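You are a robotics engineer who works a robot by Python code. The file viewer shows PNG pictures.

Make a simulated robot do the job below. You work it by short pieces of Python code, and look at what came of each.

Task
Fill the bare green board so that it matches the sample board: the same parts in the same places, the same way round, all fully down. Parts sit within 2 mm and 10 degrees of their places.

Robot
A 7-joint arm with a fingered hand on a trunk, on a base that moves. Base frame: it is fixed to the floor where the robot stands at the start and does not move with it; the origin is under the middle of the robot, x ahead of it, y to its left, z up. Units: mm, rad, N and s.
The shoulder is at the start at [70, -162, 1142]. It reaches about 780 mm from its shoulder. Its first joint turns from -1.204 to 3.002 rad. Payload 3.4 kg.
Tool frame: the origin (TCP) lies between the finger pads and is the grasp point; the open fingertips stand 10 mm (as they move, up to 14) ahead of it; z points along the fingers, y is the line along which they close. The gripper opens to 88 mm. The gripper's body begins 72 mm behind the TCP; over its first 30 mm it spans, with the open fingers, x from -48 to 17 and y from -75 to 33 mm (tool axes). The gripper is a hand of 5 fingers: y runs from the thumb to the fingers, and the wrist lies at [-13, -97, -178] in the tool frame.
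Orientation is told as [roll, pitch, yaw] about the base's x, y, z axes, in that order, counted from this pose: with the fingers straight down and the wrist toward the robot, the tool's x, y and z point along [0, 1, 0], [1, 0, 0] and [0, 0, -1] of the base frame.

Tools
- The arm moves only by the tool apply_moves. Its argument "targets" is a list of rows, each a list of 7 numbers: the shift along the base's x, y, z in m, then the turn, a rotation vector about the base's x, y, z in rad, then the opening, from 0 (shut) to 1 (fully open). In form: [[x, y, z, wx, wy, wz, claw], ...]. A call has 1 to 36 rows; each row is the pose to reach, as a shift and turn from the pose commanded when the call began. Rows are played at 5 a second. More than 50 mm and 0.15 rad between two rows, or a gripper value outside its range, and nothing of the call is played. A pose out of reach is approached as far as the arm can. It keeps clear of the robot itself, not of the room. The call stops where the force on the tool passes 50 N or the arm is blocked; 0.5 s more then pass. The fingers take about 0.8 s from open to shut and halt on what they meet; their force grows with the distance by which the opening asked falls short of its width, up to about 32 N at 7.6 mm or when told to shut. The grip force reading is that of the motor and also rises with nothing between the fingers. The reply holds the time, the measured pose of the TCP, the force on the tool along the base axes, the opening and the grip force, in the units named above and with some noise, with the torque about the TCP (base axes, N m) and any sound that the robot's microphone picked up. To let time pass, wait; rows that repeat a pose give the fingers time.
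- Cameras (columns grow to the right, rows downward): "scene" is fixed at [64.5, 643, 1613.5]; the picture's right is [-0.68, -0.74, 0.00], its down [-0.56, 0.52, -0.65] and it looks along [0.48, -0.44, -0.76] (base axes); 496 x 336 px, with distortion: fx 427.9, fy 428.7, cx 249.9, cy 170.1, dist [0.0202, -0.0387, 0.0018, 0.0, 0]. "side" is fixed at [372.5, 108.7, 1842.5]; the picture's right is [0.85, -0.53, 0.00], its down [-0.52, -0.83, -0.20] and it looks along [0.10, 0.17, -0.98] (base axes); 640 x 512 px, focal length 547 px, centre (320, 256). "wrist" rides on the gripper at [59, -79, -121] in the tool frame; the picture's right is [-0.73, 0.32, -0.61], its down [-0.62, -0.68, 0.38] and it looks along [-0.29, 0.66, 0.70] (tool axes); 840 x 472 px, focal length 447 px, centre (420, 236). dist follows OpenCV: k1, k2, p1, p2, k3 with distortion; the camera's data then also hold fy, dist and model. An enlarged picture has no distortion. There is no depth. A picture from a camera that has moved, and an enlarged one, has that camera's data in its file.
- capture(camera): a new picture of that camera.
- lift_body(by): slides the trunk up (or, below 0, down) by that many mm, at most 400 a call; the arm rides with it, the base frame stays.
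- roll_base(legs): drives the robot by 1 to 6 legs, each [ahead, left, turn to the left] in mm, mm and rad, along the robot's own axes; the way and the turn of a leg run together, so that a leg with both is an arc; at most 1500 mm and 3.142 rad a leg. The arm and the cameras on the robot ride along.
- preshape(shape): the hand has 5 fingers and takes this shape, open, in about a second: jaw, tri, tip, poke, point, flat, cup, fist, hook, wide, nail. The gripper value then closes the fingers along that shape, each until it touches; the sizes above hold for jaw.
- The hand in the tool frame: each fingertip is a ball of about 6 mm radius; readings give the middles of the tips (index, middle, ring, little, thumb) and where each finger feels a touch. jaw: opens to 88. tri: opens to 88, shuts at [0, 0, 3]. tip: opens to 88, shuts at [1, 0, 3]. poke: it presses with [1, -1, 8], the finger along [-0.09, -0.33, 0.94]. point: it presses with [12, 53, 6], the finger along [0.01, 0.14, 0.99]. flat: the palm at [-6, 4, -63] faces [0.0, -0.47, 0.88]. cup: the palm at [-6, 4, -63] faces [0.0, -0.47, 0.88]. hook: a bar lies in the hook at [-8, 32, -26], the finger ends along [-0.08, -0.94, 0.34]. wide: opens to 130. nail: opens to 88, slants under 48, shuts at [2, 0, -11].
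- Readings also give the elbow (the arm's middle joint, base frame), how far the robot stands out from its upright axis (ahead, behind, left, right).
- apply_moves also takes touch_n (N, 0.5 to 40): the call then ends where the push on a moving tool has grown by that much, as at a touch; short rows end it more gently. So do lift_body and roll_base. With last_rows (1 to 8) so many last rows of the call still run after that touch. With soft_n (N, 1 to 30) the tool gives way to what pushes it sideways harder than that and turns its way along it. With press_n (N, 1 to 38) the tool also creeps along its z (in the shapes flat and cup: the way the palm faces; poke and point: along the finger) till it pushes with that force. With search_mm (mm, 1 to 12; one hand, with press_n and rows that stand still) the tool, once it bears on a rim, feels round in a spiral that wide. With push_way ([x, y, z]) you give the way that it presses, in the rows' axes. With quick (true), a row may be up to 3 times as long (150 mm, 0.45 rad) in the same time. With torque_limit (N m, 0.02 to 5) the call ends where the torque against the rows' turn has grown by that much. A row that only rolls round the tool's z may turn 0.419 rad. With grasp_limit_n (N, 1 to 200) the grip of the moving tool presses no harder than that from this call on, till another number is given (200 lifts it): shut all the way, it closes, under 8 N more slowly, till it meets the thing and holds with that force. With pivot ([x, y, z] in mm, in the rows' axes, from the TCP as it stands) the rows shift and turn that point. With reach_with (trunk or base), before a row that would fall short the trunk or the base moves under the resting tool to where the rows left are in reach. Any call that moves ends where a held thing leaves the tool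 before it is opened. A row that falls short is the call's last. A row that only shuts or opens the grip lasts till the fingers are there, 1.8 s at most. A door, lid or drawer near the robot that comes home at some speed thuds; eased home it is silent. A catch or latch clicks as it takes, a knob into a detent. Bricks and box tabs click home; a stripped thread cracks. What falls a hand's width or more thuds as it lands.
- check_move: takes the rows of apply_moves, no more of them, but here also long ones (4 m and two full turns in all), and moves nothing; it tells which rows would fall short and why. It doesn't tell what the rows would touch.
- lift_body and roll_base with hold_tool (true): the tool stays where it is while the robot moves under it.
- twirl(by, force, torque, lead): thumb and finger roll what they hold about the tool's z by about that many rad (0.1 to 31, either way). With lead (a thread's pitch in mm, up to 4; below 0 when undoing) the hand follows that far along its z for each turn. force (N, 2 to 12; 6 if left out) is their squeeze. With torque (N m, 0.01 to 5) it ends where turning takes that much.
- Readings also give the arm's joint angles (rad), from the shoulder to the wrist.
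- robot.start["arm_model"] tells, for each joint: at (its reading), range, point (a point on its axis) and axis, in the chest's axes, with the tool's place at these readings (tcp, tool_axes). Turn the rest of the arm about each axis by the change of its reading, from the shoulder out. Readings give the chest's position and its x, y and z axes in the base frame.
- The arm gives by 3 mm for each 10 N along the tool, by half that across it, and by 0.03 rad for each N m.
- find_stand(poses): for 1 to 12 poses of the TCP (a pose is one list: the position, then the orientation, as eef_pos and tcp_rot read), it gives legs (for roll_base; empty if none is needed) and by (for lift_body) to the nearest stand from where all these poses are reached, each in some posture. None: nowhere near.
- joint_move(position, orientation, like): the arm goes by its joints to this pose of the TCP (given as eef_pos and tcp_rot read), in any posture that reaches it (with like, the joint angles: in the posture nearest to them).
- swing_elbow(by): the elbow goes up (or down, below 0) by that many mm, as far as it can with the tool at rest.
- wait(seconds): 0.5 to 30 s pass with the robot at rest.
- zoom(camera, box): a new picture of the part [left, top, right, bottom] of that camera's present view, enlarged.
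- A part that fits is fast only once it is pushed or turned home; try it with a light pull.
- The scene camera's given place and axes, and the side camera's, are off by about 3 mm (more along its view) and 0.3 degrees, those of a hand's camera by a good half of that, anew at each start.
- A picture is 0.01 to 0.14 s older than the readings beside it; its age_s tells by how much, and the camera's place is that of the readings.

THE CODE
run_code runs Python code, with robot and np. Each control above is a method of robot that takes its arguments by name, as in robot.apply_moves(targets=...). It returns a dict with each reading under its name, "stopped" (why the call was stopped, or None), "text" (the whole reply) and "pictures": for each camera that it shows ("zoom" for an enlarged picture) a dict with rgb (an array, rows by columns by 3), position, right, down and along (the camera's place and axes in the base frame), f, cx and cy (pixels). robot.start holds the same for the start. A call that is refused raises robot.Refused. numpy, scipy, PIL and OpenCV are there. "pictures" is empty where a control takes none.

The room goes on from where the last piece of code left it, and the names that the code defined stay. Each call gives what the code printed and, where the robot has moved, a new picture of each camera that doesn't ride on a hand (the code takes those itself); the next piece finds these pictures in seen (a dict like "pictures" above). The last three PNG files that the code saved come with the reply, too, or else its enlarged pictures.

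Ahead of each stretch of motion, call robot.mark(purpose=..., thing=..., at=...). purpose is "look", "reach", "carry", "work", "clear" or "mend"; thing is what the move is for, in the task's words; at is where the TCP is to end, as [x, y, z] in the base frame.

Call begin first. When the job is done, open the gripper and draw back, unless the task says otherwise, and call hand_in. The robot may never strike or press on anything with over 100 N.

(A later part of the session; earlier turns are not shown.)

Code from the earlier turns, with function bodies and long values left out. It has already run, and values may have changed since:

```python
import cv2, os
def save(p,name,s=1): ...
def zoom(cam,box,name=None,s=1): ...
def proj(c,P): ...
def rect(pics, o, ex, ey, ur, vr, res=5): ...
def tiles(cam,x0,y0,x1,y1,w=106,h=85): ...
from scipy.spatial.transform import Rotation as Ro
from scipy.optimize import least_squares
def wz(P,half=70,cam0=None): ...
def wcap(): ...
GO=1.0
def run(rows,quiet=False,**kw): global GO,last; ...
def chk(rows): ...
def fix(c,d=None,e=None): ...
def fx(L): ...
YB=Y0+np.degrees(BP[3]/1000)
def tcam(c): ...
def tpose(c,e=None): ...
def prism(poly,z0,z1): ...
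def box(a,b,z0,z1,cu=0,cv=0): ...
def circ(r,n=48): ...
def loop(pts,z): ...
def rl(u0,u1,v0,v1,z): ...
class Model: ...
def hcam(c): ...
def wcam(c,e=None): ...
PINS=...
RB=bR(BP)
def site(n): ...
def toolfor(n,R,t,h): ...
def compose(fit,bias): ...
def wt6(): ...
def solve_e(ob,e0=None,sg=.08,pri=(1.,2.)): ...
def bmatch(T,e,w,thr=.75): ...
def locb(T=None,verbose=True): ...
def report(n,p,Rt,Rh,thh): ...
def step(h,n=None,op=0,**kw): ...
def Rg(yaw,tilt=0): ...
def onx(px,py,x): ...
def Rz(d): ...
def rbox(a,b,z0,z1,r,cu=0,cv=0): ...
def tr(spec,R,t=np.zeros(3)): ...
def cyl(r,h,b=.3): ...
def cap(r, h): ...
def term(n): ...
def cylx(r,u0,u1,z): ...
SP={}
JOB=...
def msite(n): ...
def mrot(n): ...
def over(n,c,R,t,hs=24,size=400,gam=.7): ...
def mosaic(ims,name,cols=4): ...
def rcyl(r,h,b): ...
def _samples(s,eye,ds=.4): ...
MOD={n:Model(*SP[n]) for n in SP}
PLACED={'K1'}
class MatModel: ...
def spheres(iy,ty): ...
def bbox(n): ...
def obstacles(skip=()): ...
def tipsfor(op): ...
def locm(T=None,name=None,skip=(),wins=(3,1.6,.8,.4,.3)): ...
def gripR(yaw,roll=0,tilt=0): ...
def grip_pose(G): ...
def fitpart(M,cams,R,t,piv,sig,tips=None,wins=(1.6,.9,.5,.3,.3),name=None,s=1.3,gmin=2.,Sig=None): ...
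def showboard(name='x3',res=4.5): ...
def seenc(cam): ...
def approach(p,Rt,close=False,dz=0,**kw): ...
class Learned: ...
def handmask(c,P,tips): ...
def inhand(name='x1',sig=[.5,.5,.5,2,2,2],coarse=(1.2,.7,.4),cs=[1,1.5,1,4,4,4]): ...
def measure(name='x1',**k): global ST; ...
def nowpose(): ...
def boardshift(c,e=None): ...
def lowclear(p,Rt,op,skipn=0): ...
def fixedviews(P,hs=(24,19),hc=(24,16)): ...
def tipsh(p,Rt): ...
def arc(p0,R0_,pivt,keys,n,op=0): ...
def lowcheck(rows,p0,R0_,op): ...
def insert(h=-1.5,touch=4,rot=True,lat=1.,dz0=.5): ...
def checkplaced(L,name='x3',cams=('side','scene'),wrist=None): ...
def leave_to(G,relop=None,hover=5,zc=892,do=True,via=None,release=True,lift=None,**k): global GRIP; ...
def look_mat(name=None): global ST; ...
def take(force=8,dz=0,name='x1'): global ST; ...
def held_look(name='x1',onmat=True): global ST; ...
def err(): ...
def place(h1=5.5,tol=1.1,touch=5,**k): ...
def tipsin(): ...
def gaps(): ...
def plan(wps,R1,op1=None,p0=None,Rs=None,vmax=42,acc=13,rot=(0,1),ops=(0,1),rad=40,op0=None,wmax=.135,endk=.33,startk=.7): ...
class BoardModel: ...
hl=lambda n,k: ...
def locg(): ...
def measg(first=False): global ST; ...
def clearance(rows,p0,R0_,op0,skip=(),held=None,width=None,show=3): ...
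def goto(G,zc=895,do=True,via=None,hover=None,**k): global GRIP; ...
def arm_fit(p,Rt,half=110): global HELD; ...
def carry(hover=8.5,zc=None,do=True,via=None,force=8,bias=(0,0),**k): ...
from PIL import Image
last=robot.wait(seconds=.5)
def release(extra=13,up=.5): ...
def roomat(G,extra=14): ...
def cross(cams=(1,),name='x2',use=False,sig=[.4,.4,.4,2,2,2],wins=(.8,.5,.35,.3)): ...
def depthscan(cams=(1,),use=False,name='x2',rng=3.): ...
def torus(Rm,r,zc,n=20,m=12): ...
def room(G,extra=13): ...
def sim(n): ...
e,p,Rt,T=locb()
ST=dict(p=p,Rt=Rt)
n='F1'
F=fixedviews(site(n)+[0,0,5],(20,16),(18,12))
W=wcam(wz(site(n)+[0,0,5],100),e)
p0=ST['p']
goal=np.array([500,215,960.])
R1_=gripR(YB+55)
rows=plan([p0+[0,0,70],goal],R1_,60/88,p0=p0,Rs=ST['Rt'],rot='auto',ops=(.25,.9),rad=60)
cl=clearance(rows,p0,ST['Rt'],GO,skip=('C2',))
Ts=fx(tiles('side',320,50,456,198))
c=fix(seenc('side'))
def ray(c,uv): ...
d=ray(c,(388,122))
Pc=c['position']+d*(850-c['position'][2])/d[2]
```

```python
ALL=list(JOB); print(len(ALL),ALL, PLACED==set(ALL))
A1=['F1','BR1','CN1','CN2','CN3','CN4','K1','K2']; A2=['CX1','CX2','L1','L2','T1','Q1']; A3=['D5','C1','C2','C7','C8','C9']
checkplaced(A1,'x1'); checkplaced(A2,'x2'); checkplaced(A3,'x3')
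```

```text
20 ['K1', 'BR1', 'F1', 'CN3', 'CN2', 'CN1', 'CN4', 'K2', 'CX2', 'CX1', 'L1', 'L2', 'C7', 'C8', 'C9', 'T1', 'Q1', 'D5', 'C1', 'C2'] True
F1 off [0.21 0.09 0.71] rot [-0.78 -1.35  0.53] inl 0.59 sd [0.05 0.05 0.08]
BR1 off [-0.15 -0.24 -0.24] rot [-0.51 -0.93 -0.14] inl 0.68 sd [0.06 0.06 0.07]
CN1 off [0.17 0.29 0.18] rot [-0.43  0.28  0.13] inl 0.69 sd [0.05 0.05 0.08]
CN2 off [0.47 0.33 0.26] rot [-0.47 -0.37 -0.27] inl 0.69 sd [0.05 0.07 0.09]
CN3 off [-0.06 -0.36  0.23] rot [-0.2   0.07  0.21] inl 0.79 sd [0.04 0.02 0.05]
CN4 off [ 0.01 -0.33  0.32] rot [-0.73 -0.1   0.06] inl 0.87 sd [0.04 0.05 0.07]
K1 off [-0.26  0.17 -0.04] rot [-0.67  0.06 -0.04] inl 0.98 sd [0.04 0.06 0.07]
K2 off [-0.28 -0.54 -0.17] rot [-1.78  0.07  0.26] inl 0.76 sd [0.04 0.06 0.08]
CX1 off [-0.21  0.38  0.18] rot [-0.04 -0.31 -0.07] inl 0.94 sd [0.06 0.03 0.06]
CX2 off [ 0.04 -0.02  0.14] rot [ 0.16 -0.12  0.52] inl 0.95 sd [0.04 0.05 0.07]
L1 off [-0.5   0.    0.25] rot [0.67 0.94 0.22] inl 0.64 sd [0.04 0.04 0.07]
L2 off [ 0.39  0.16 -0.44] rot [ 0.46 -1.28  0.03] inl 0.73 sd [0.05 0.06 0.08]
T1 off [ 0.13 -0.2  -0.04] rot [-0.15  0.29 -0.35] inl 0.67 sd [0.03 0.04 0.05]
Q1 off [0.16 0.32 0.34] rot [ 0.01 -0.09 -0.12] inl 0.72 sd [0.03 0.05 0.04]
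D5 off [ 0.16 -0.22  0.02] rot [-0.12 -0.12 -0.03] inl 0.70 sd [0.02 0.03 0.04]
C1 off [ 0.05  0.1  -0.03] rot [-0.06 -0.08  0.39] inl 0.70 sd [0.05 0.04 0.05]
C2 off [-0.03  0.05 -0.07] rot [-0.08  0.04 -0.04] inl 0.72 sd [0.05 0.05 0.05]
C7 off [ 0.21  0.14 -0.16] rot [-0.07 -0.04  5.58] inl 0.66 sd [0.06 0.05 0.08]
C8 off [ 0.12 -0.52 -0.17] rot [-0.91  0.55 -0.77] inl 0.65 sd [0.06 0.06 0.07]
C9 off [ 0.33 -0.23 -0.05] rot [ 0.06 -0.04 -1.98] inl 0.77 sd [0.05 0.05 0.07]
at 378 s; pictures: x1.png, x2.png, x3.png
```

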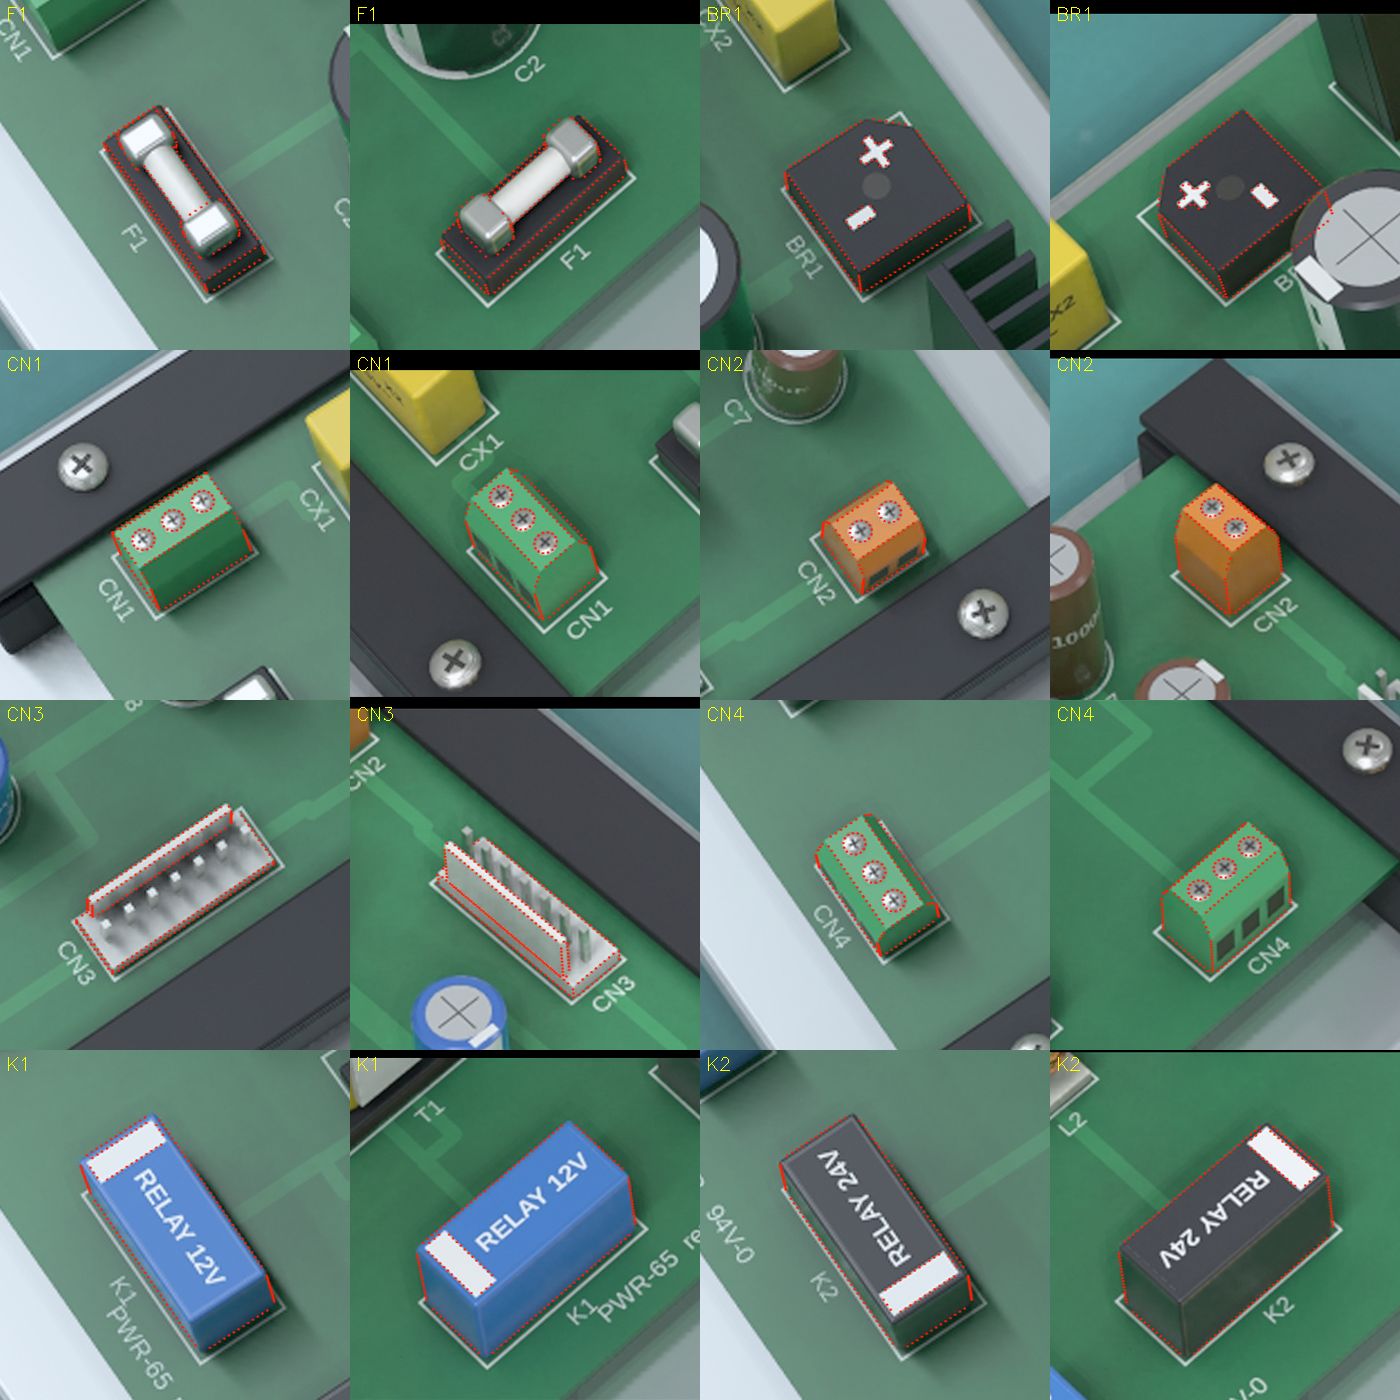

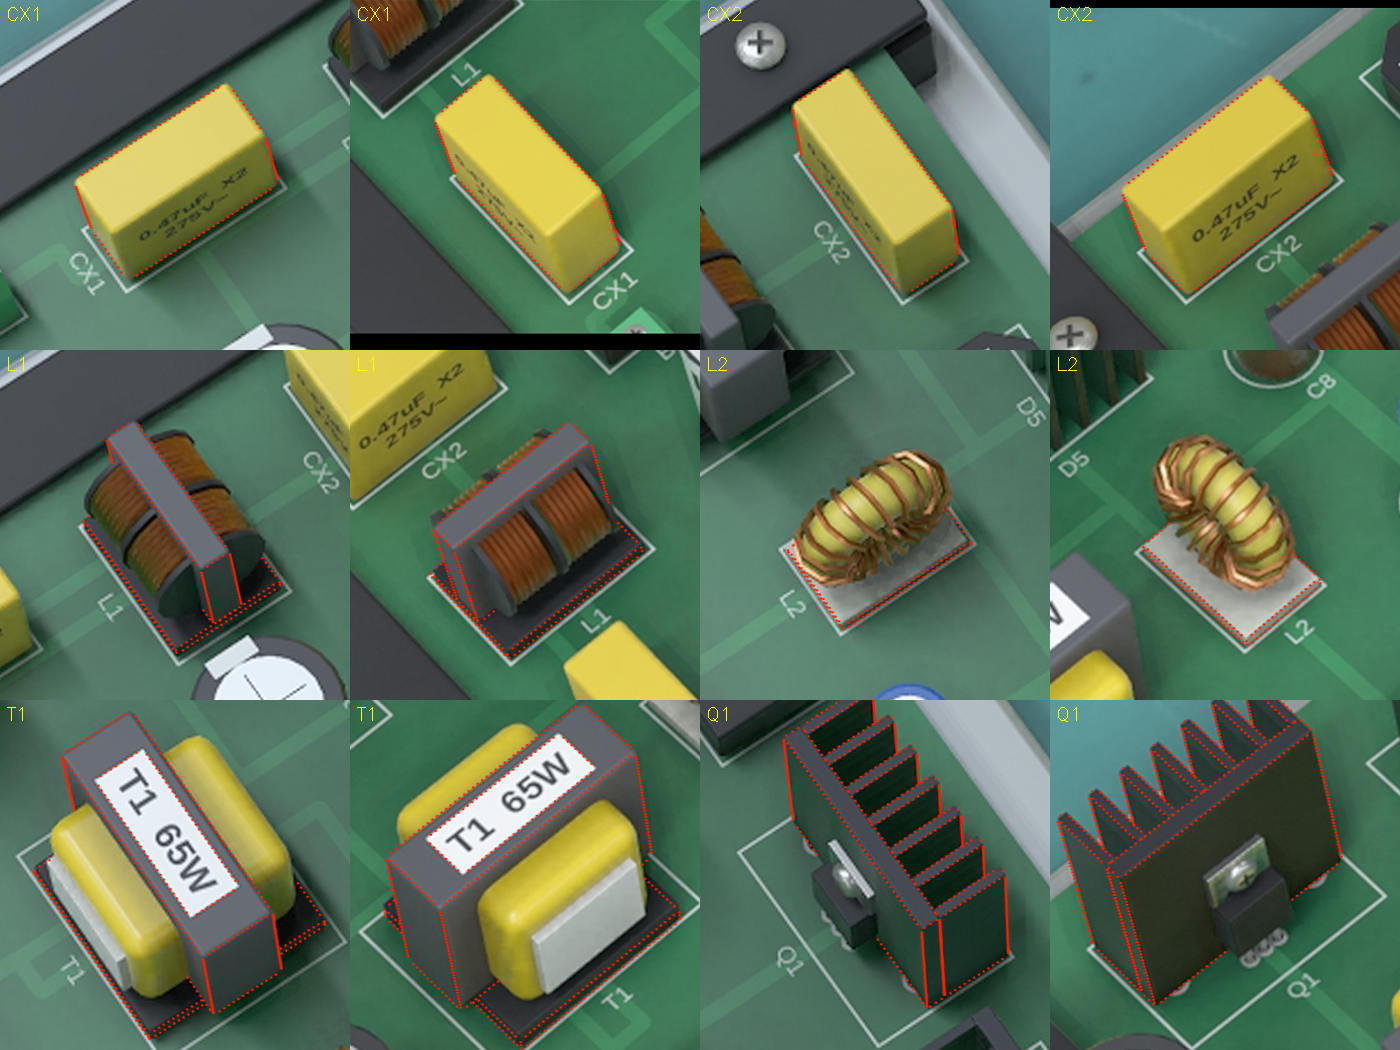

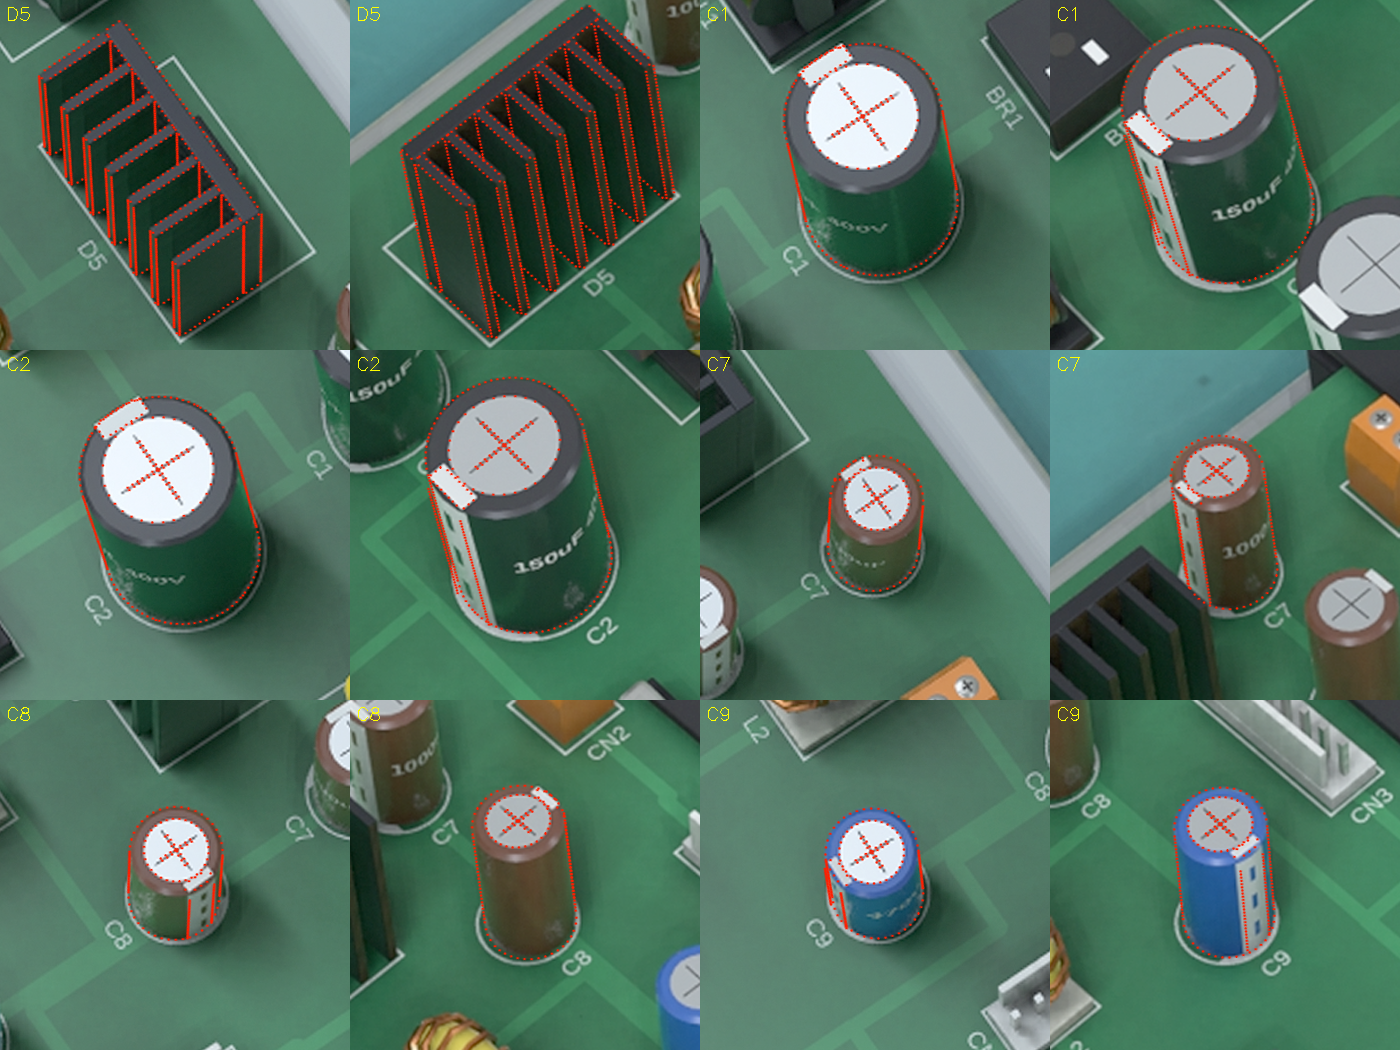

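```python
cs,cc=fix(seenc('side')),fix(seenc('scene'))
obs={'C1':((376,91),(98,171)),'C2':((359,104),(109,185)),'C7':((432,128),(144,130)),'C9':((403,153),(152,155))}
loc={n:RB.T@(site(n)-site('T1')) for n in JOB}
def rs(x):
    R=Ro.from_rotvec(x[3:]).as_matrix()@RB; o=[]
    for n,(a,b) in obs.items():
        P=x[:3]+R@(loc[n]+[0,0,bbox(n)[1][2]]); o+=[*(proj(cs,P)-a),*(proj(cc,P)-b)]
    return np.array(o)
so=least_squares(rs,np.r_[730,430,850,0,0,0.]); print(so.x,np.degrees(so.x[3:]),so.fun.round(1))
RS=Ro.from_rotvec(so.x[3:]).as_matrix()@RB; OS=so.x[:3]
for it in range(2):
    Pf=[];Pl=[]
    for n in ('C1','C2','K1','K2','CX1','CX2','CN1','CN4','C7','C9','T1','CN2'):
        t0_=OS+RS@loc[n]; hgt=bbox(n)[1][2]; C=fixedviews(t0_+RS[:,2]*hgt/2,(27,21),(24,16))
        R,t,i=fitpart(MOD[n],C,RS,t0_,[0,0,hgt],[3,3,3,1,1,1],None,wins=(2.5,1.5,1,.7,.5,.4) if it==0 else (1,.7,.5,.4)); Pf.append(t+R@[0,0,hgt]); Pl.append(loc[n]+[0,0,hgt])
    Pf,Pl=np.array(Pf),np.array(Pl); w=np.ones(len(Pf))
    for k in range(5):
        mf,ml=np.average(Pf,0,w),np.average(Pl,0,w); RS=Ro.align_vectors(Pf-mf,Pl-ml,w)[0].as_matrix(); OS=mf-RS@ml; r=(Pf-OS)@RS-Pl; w=1/(.1+(r**2).sum(1))
    print(r.round(2).T)
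```

```text
[731.91 428.88 872.53   0.05  -0.74  -0.05] [  3.15 -42.42  -3.15] [-0.8 -0.2  1.6 -1.5  2.2  0.5  0.  -0.4 -1.8  3.  -6.4 -0.9 -1.1  0.2  0.3  0.3]
[[-1.69  1.18  0.76 -0.65 -0.1   1.05 -0.58 -0.08 -0.65 -0.24 -0.62  0.09]
 [-1.2   0.25 -2.67  0.02 -0.41  1.14 -0.25 -1.55 -0.64 -0.58  1.06  0.1 ]
 [-4.41  0.75 -2.56  0.41  0.22  0.05 -1.64 -2.15 -3.81  1.6   0.77 -0.03]]
[[-0.39  0.83  0.28 -0.57  0.16  0.97 -0.33 -0.09 -0.69  0.05  0.25  0.28]
 [ 0.06  0.07 -0.24  0.83  0.02  1.39 -0.01 -0.02 -0.19 -0.07 -0.39  0.87]
 [ 0.16  0.   -0.05  0.43  0.01  0.72 -3.31  0.08 -0.25 -0.3  -1.34  3.35]]
at 378 s; pictures: 2252_zoom.png, 2253_zoom.png, 2254_zoom.png
```

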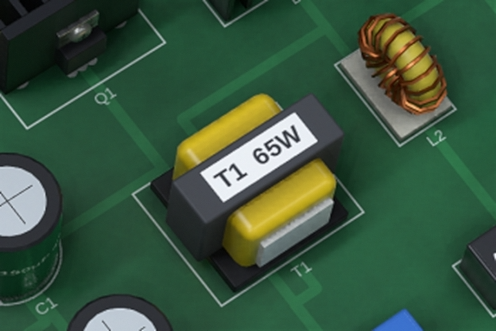

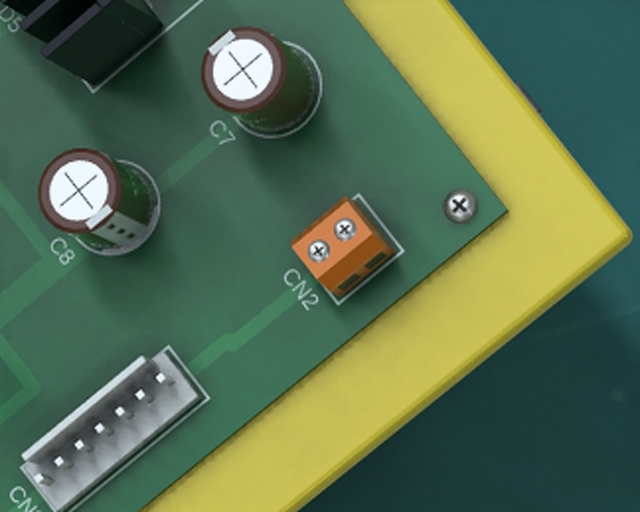

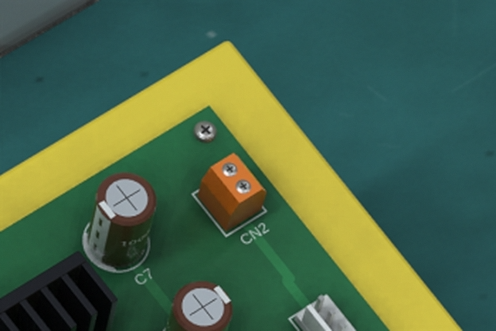

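```python
NS=('C1','C2','K1','K2','CX1','CX2','CN1','CN4','C7','C9','T1','CN2')
VW={n:fixedviews(OS+RS@(loc[n]+[0,0,bbox(n)[1][2]/2]),(27,21) if bbox(n)[1][2]>20 else (20,16),(24,16) if bbox(n)[1][2]>20 else (18,12)) for n in NS+('F1',)}
for it in range(5):
    Pf=[];Pl=[]
    for n in NS:
        t0_=OS+RS@loc[n]; hgt=bbox(n)[1][2]
        R,t,i=fitpart(MOD[n],VW[n],RS,t0_,[0,0,hgt],[2,2,2,1,1,1],None,wins=(1.5,1,.7,.5,.4)); Pf.append(t+R@[0,0,hgt]); Pl.append(loc[n]+[0,0,hgt])
    Pf,Pl=np.array(Pf),np.array(Pl); w=np.ones(len(Pf))
    for k in range(5):
        mf,ml=np.average(Pf,0,w),np.average(Pl,0,w); RS=Ro.align_vectors(Pf-mf,Pl-ml,w)[0].as_matrix(); OS=mf-RS@ml; r=(Pf-OS)@RS-Pl; w=1/(.2+(r**2).sum(1))
print(NS); print(r.round(2).T, np.degrees(Ro.from_matrix(RS@RB.T).as_rotvec()))
n='F1'; t0_=OS+RS@loc[n]
R,t,i=fitpart(MOD[n],VW[n],RS,t0_,[0,0,0],[1.5,1.5,1.5,5,5,5],None,wins=(1.5,1,.7,.5,.4)); print('sample F1',RS.T@(t-t0_),np.degrees(Ro.from_matrix(RS.T@R).as_rotvec()),i['inl'])
Fm=fixedviews(site(n)+[0,0,5],(20,16),(18,12))
mosaic([over(n,c,RS,t0_,18,560) for c in VW[n]]+[over(n,c,RB,site(n),18,560) for c in Fm],'x2',2)
```

```text
('C1', 'C2', 'K1', 'K2', 'CX1', 'CX2', 'CN1', 'CN4', 'C7', 'C9', 'T1', 'CN2')
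[[-1.13  0.14  0.5  -0.98 -0.04  0.41  0.35 -0.02  0.15 -0.33 -0.39  0.18]
 [ 0.17  0.1  -0.74  0.45 -0.13  1.36 -0.15 -0.56  0.33  0.16 -0.32 -0.  ]
 [-0.35  0.29 -1.06  1.15 -0.16 -0.5   0.4  -0.73  1.03  0.07 -1.56 -0.05]] [  4.58 -42.61  -2.71]
sample F1 [-0.93  0.57  4.  ] [5.42 1.32 2.28] 0.6096491228070176
at 378 s; pictures: x2.png
```

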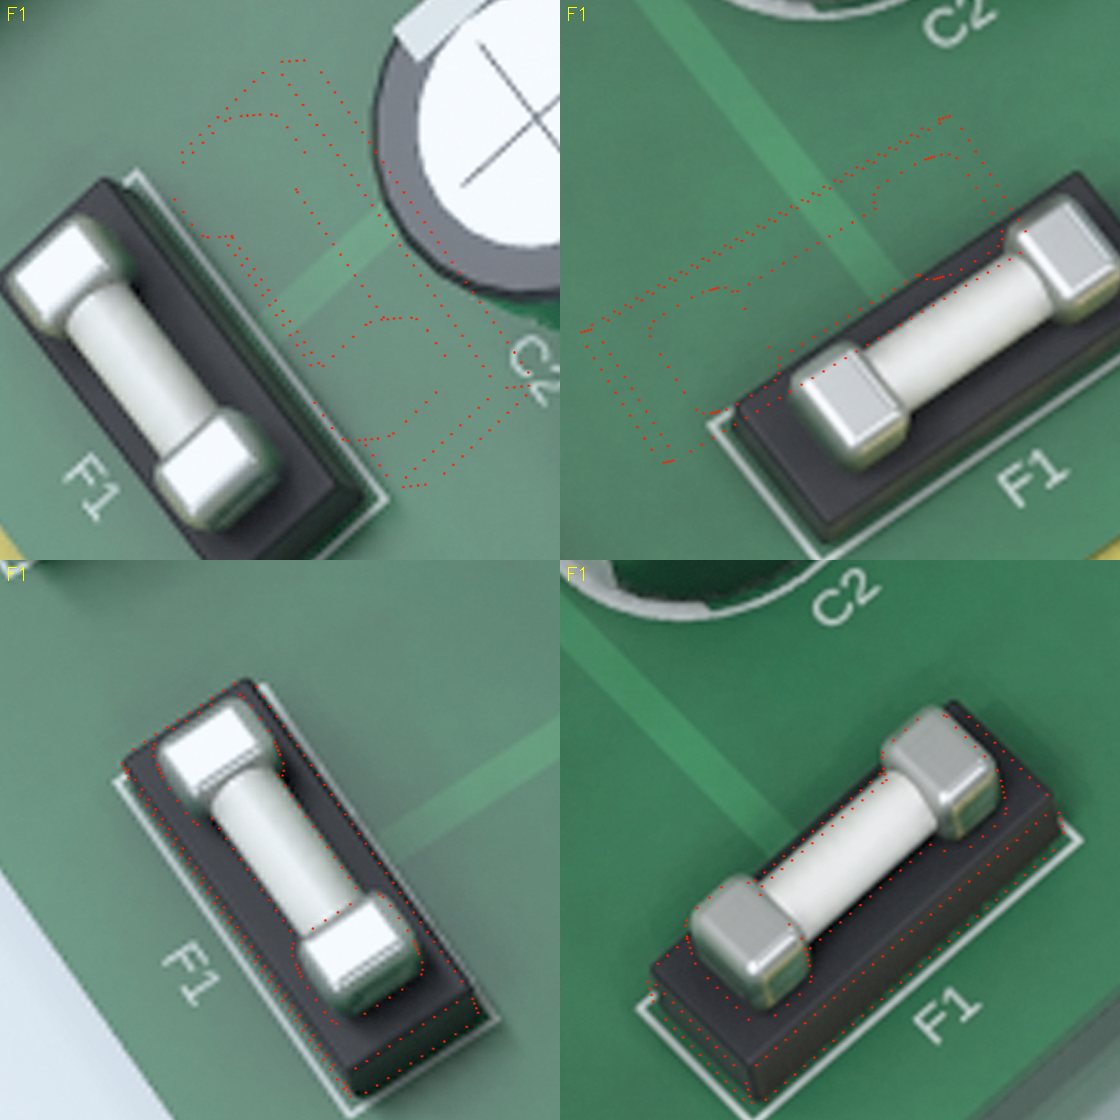

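```python
def quad(cam,box):
    z=fix(zoom(cam,box)); im=z['rgb'].astype(int); hsv=cv2.cvtColor(z['rgb'],cv2.COLOR_RGB2HSV)
    y=((hsv[...,0]>20)&(hsv[...,0]<38)&(hsv[...,1]>110)&(hsv[...,2]>110)).astype(np.uint8)
    n,lab,st,_=cv2.connectedComponentsWithStats(y); k=1+st[1:,4].argmax(); Y=(lab==k).astype(np.uint8)
    hull=np.zeros_like(Y); cv2.fillConvexPoly(hull,cv2.convexHull(np.argwhere(Y)[:,::-1].astype(np.int32)),1)
    g=((hsv[...,0]>55)&(hsv[...,0]<90)&(hsv[...,1]>50)&(cv2.erode(hull,np.ones((9,9)))>0)).astype(np.uint8); g=cv2.morphologyEx(g,cv2.MORPH_OPEN,np.ones((3,3)))
    H=cv2.convexHull(np.argwhere(g)[:,::-1].astype(np.int32)); q=cv2.approxPolyDP(H,12,True)[:,0]+.5
    o=z['rgb'].copy(); cv2.polylines(o,[q.astype(np.int32)],True,(255,0,0),1); return z,q,o
z1,q1,o1=quad('side',[285,35,500,207]); z2,q2,o2=quad('scene',[25,108,225,243]); print(q1,q2)
Image.fromarray(o1).save('x1.png'); Image.fromarray(o2).save('x2.png')
```

```text
[[503.5 313.5]
 [327.5 454.5]
 [134.5 196.5]
 [294.5  48.5]] [[372.5 137.5]
 [185.5 276.5]
 [ 89.5 157.5]
 [284.5  37.5]]
at 378 s; pictures: x1.png, x2.png
```

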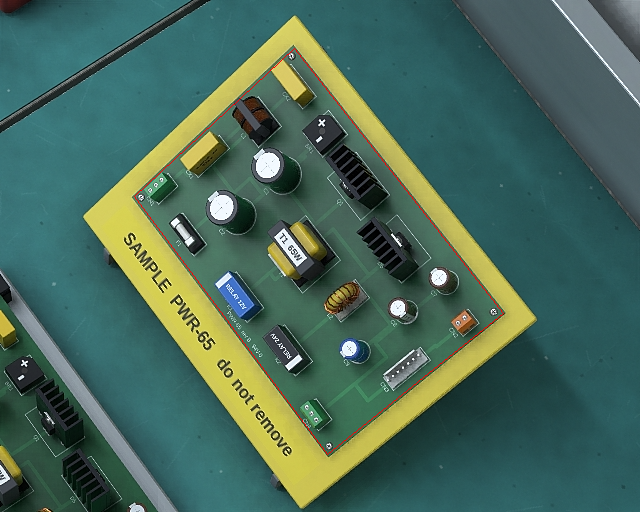

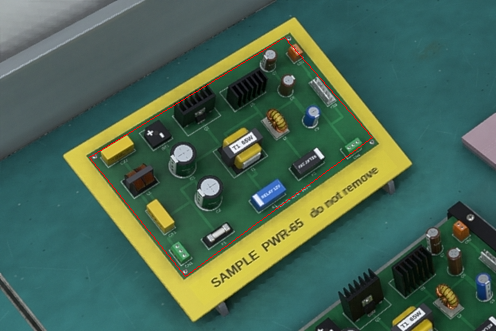

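```python
def tri(cs_,uvs):
    A=0;b=0
    for c,uv in zip(cs_,uvs): d=ray(c,uv); M_=np.eye(3)-np.outer(d,d); A=A+M_; b=b+M_@c['position']
    return np.linalg.solve(A,b)
SCR=np.array([tri((z1,z2),u) for u in (((291.5,56.5),(94.5,157.5)),((140.5,198),(185.5,272.5)),((329,446.5),(370.5,142.5)),((493.5,312),(289.5,39.5)))]); print(SCR)
eu=(SCR[2]+SCR[3]-SCR[0]-SCR[1]); ev=(SCR[0]+SCR[3]-SCR[1]-SCR[2]); print(np.linalg.norm(eu)/2,np.linalg.norm(ev)/2)
eu/=np.linalg.norm(eu); ev-=eu*(eu@ev); ev/=np.linalg.norm(ev); RS=np.c_[eu,ev,np.cross(eu,ev)]
Pt=tri((z1,z2),((267,164.5),(183,155))); OS=Pt-RS@(loc['C1']+[0,0,35]); print(np.degrees(Ro.from_matrix(RS@RB.T).as_rotvec()),(SCR-OS)@RS)
VW={n:fixedviews(OS+RS@(loc[n]+[0,0,bbox(n)[1][2]/2]),(27,21) if bbox(n)[1][2]>20 else (20,16),(24,16) if bbox(n)[1][2]>20 else (18,12)) for n in NS+('F1',)}
for it in range(5):
    Pf=[];Pl=[]
    for n in NS:
        t0_=OS+RS@loc[n]; hgt=bbox(n)[1][2]
        R,t,i=fitpart(MOD[n],VW[n],RS,t0_,[0,0,hgt],[2,2,2,1,1,1],None,wins=(2,1.5,1,.7,.5,.4)); Pf.append(t+R@[0,0,hgt]); Pl.append(loc[n]+[0,0,hgt])
    Pf,Pl=np.array(Pf),np.array(Pl); w=np.ones(len(Pf))
    for k in range(5):
        mf,ml=np.average(Pf,0,w),np.average(Pl,0,w); RS=Ro.align_vectors(Pf-mf,Pl-ml,w)[0].as_matrix(); OS=mf-RS@ml; r=(Pf-OS)@RS-Pl; w=1/(.2+(r**2).sum(1))
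print(NS); print(r.round(2).T, np.degrees(Ro.from_matrix(RS@RB.T).as_rotvec()))
n='F1'; t0_=OS+RS@loc[n]
R,t,i=fitpart(MOD[n],VW[n],RS,t0_,[0,0,0],[1.5,1.5,1.5,5,5,5],None,wins=(1.5,1,.7,.5,.4)); print('sample F1',RS.T@(t-t0_),np.degrees(Ro.from_matrix(RS.T@R).as_rotvec()),i['inl'])
mosaic([over(n,c,RS,t0_,18,560) for c in VW[n]]+[over(n,c,RB,site(n),18,560) for c in Fm],'x2',2)
```

```text
[[780.64 535.28 902.25]
 [665.33 529.56 841.46]
 [676.5  320.06 841.57]
 [790.39 325.   902.85]]
210.1529709913094 129.94715704621473
[  1.27 -27.98   0.17] [[-102.21   69.19    0.74]
 [-102.34  -61.29    1.29]
 [ 107.46  -60.76    0.74]
 [ 108.3    68.66    1.29]]
('C1', 'C2', 'K1', 'K2', 'CX1', 'CX2', 'CN1', 'CN4', 'C7', 'C9', 'T1', 'CN2')
[[-0.01 -0.03  0.03  0.03 -0.04 -0.01 -0.03  0.02 -0.    0.04 -0.02  0.03]
 [ 0.02 -0.03 -0.02  0.16  0.01  0.05 -0.03 -0.01  0.03 -0.06 -0.05  0.03]
 [-0.12 -0.16 -0.03 -0.61  0.02  0.11  0.15  0.32 -0.12 -0.05  0.06  0.13]] [  1.4  -27.95   0.01]
sample F1 [-0.16  0.12  1.1 ] [2.29 0.03 0.09] 0.5819975339087546
at 378 s; pictures: x2.png
```

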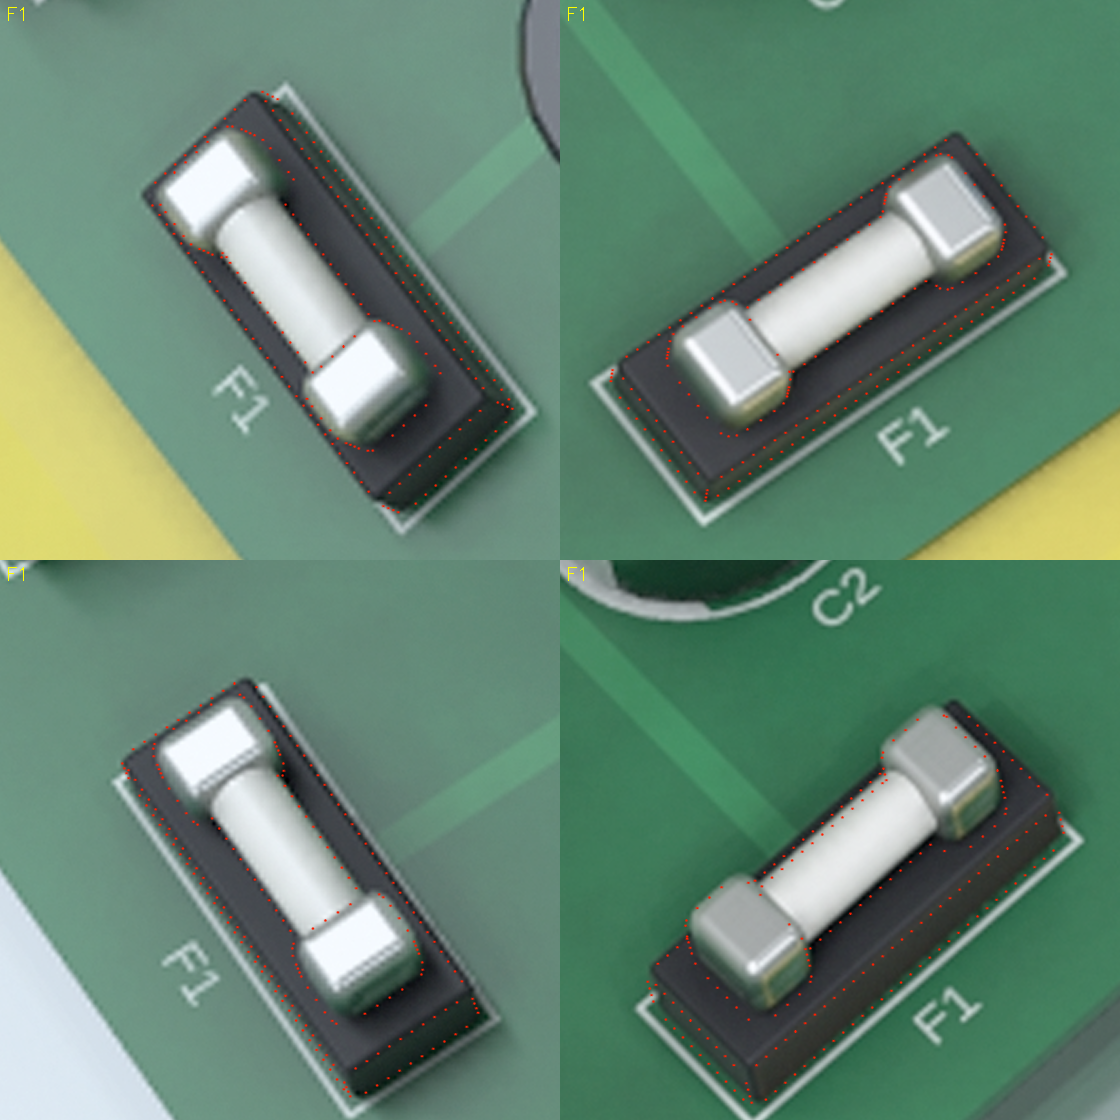

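```python
for n in ('Q1','D5','CN3','L1','L2','BR1','C7','C8'):
    t0_=OS+RS@loc[n]; hgt=bbox(n)[1][2]; C=fixedviews(t0_+RS[:,2]*hgt/2,(27,21),(24,16))
    R,t,i=fitpart(MOD[n],C,RS,t0_,[0,0,0],[1.5,1.5,1.5,5,5,5],None,wins=(1.5,1,.7,.5,.4)); print('sample',n,RS.T@(t-t0_),np.degrees(Ro.from_matrix(RS.T@R).as_rotvec()))
ims=[]
for n in ('C7','C8','C9'):
    P=site(n)+[0,0,25]; c=fixedviews(P,(14,11),(12,8))[0]
    im=rect([c],P,RB[:,0],RB[:,1],[-9,9],[-9,9],22).copy(); cv2.line(im,(0,198),(396,198),(255,0,0),1); cv2.line(im,(198,0),(198,396),(255,0,0),1); ims.append(im)
for n in ('CN4','CN1','L2'):
    c=fixedviews(OS+RS@(loc[n]+[0,0,8]),(14,11),(15,10))[1]; ims.append(cv2.resize(c['rgb'][:,82:413],(396,396)))
mosaic(ims,'x1',3)
c=wcap(); Image.fromarray(c['rgb']).save('x2.png')
```

```text
sample Q1 [ 0.23 -0.03  0.19] [-0.12 -0.36  0.28]
sample D5 [-0.09 -0.07  0.22] [-0.22  0.15  0.29]
sample CN3 [ 0.01 -0.06  0.12] [0.08 0.1  0.05]
sample L1 [-0.45 -0.52 -0.18] [-1.18  1.03  0.32]
sample L2 [-0.79 -0.32 -0.31] [-0.45 11.19 -0.08]
sample BR1 [ 0.1  -0.16 -0.06] [-0.94 -0.87  0.14]
sample C7 [-0.45 -0.53 -0.05] [-1.32  1.04 -0.12]
sample C8 [-0.53 -0.36  0.06] [-0.85  1.45 -1.19]
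at 378 s; pictures: x1.png, x2.png
```

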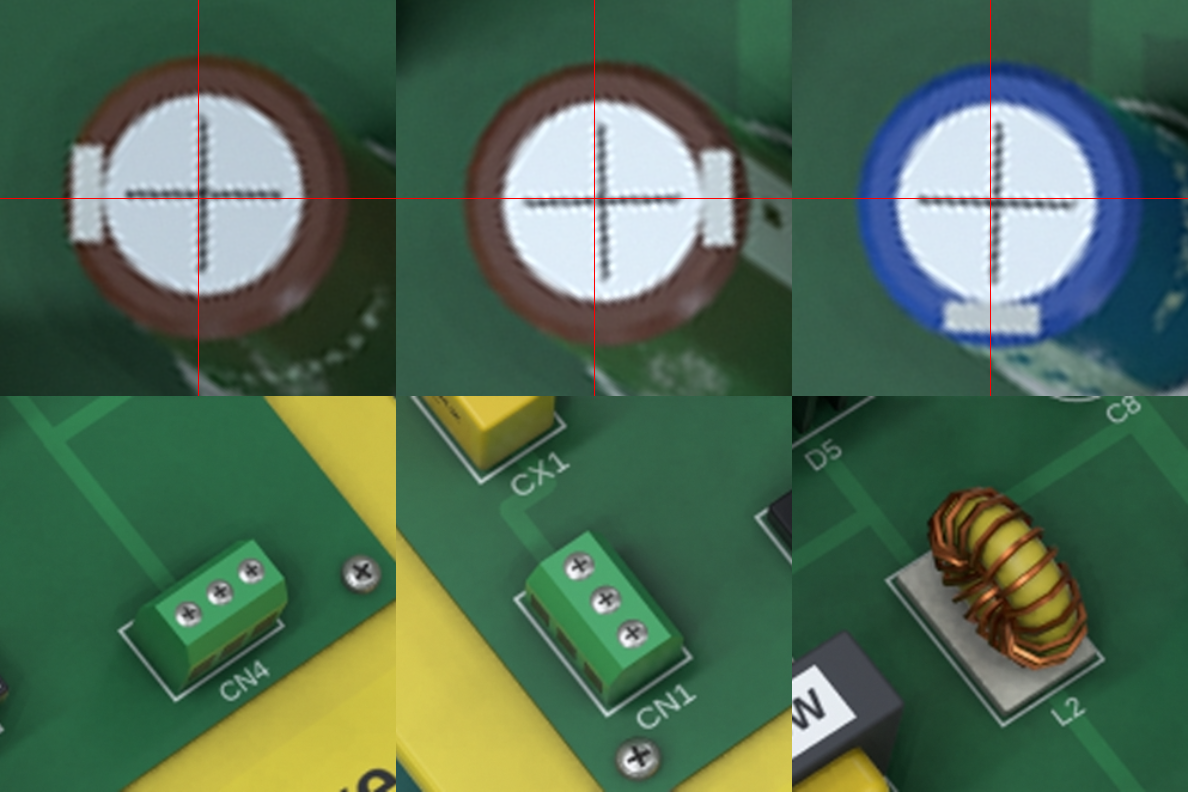

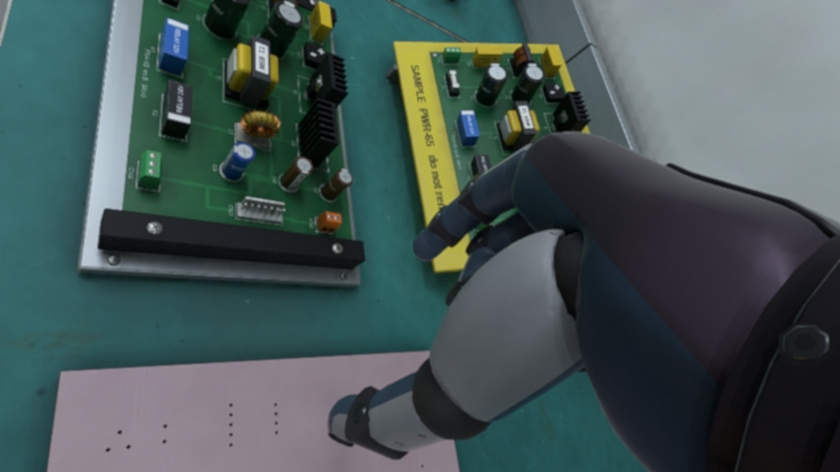

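Request:
hand_in()

```text
Handed in.
```

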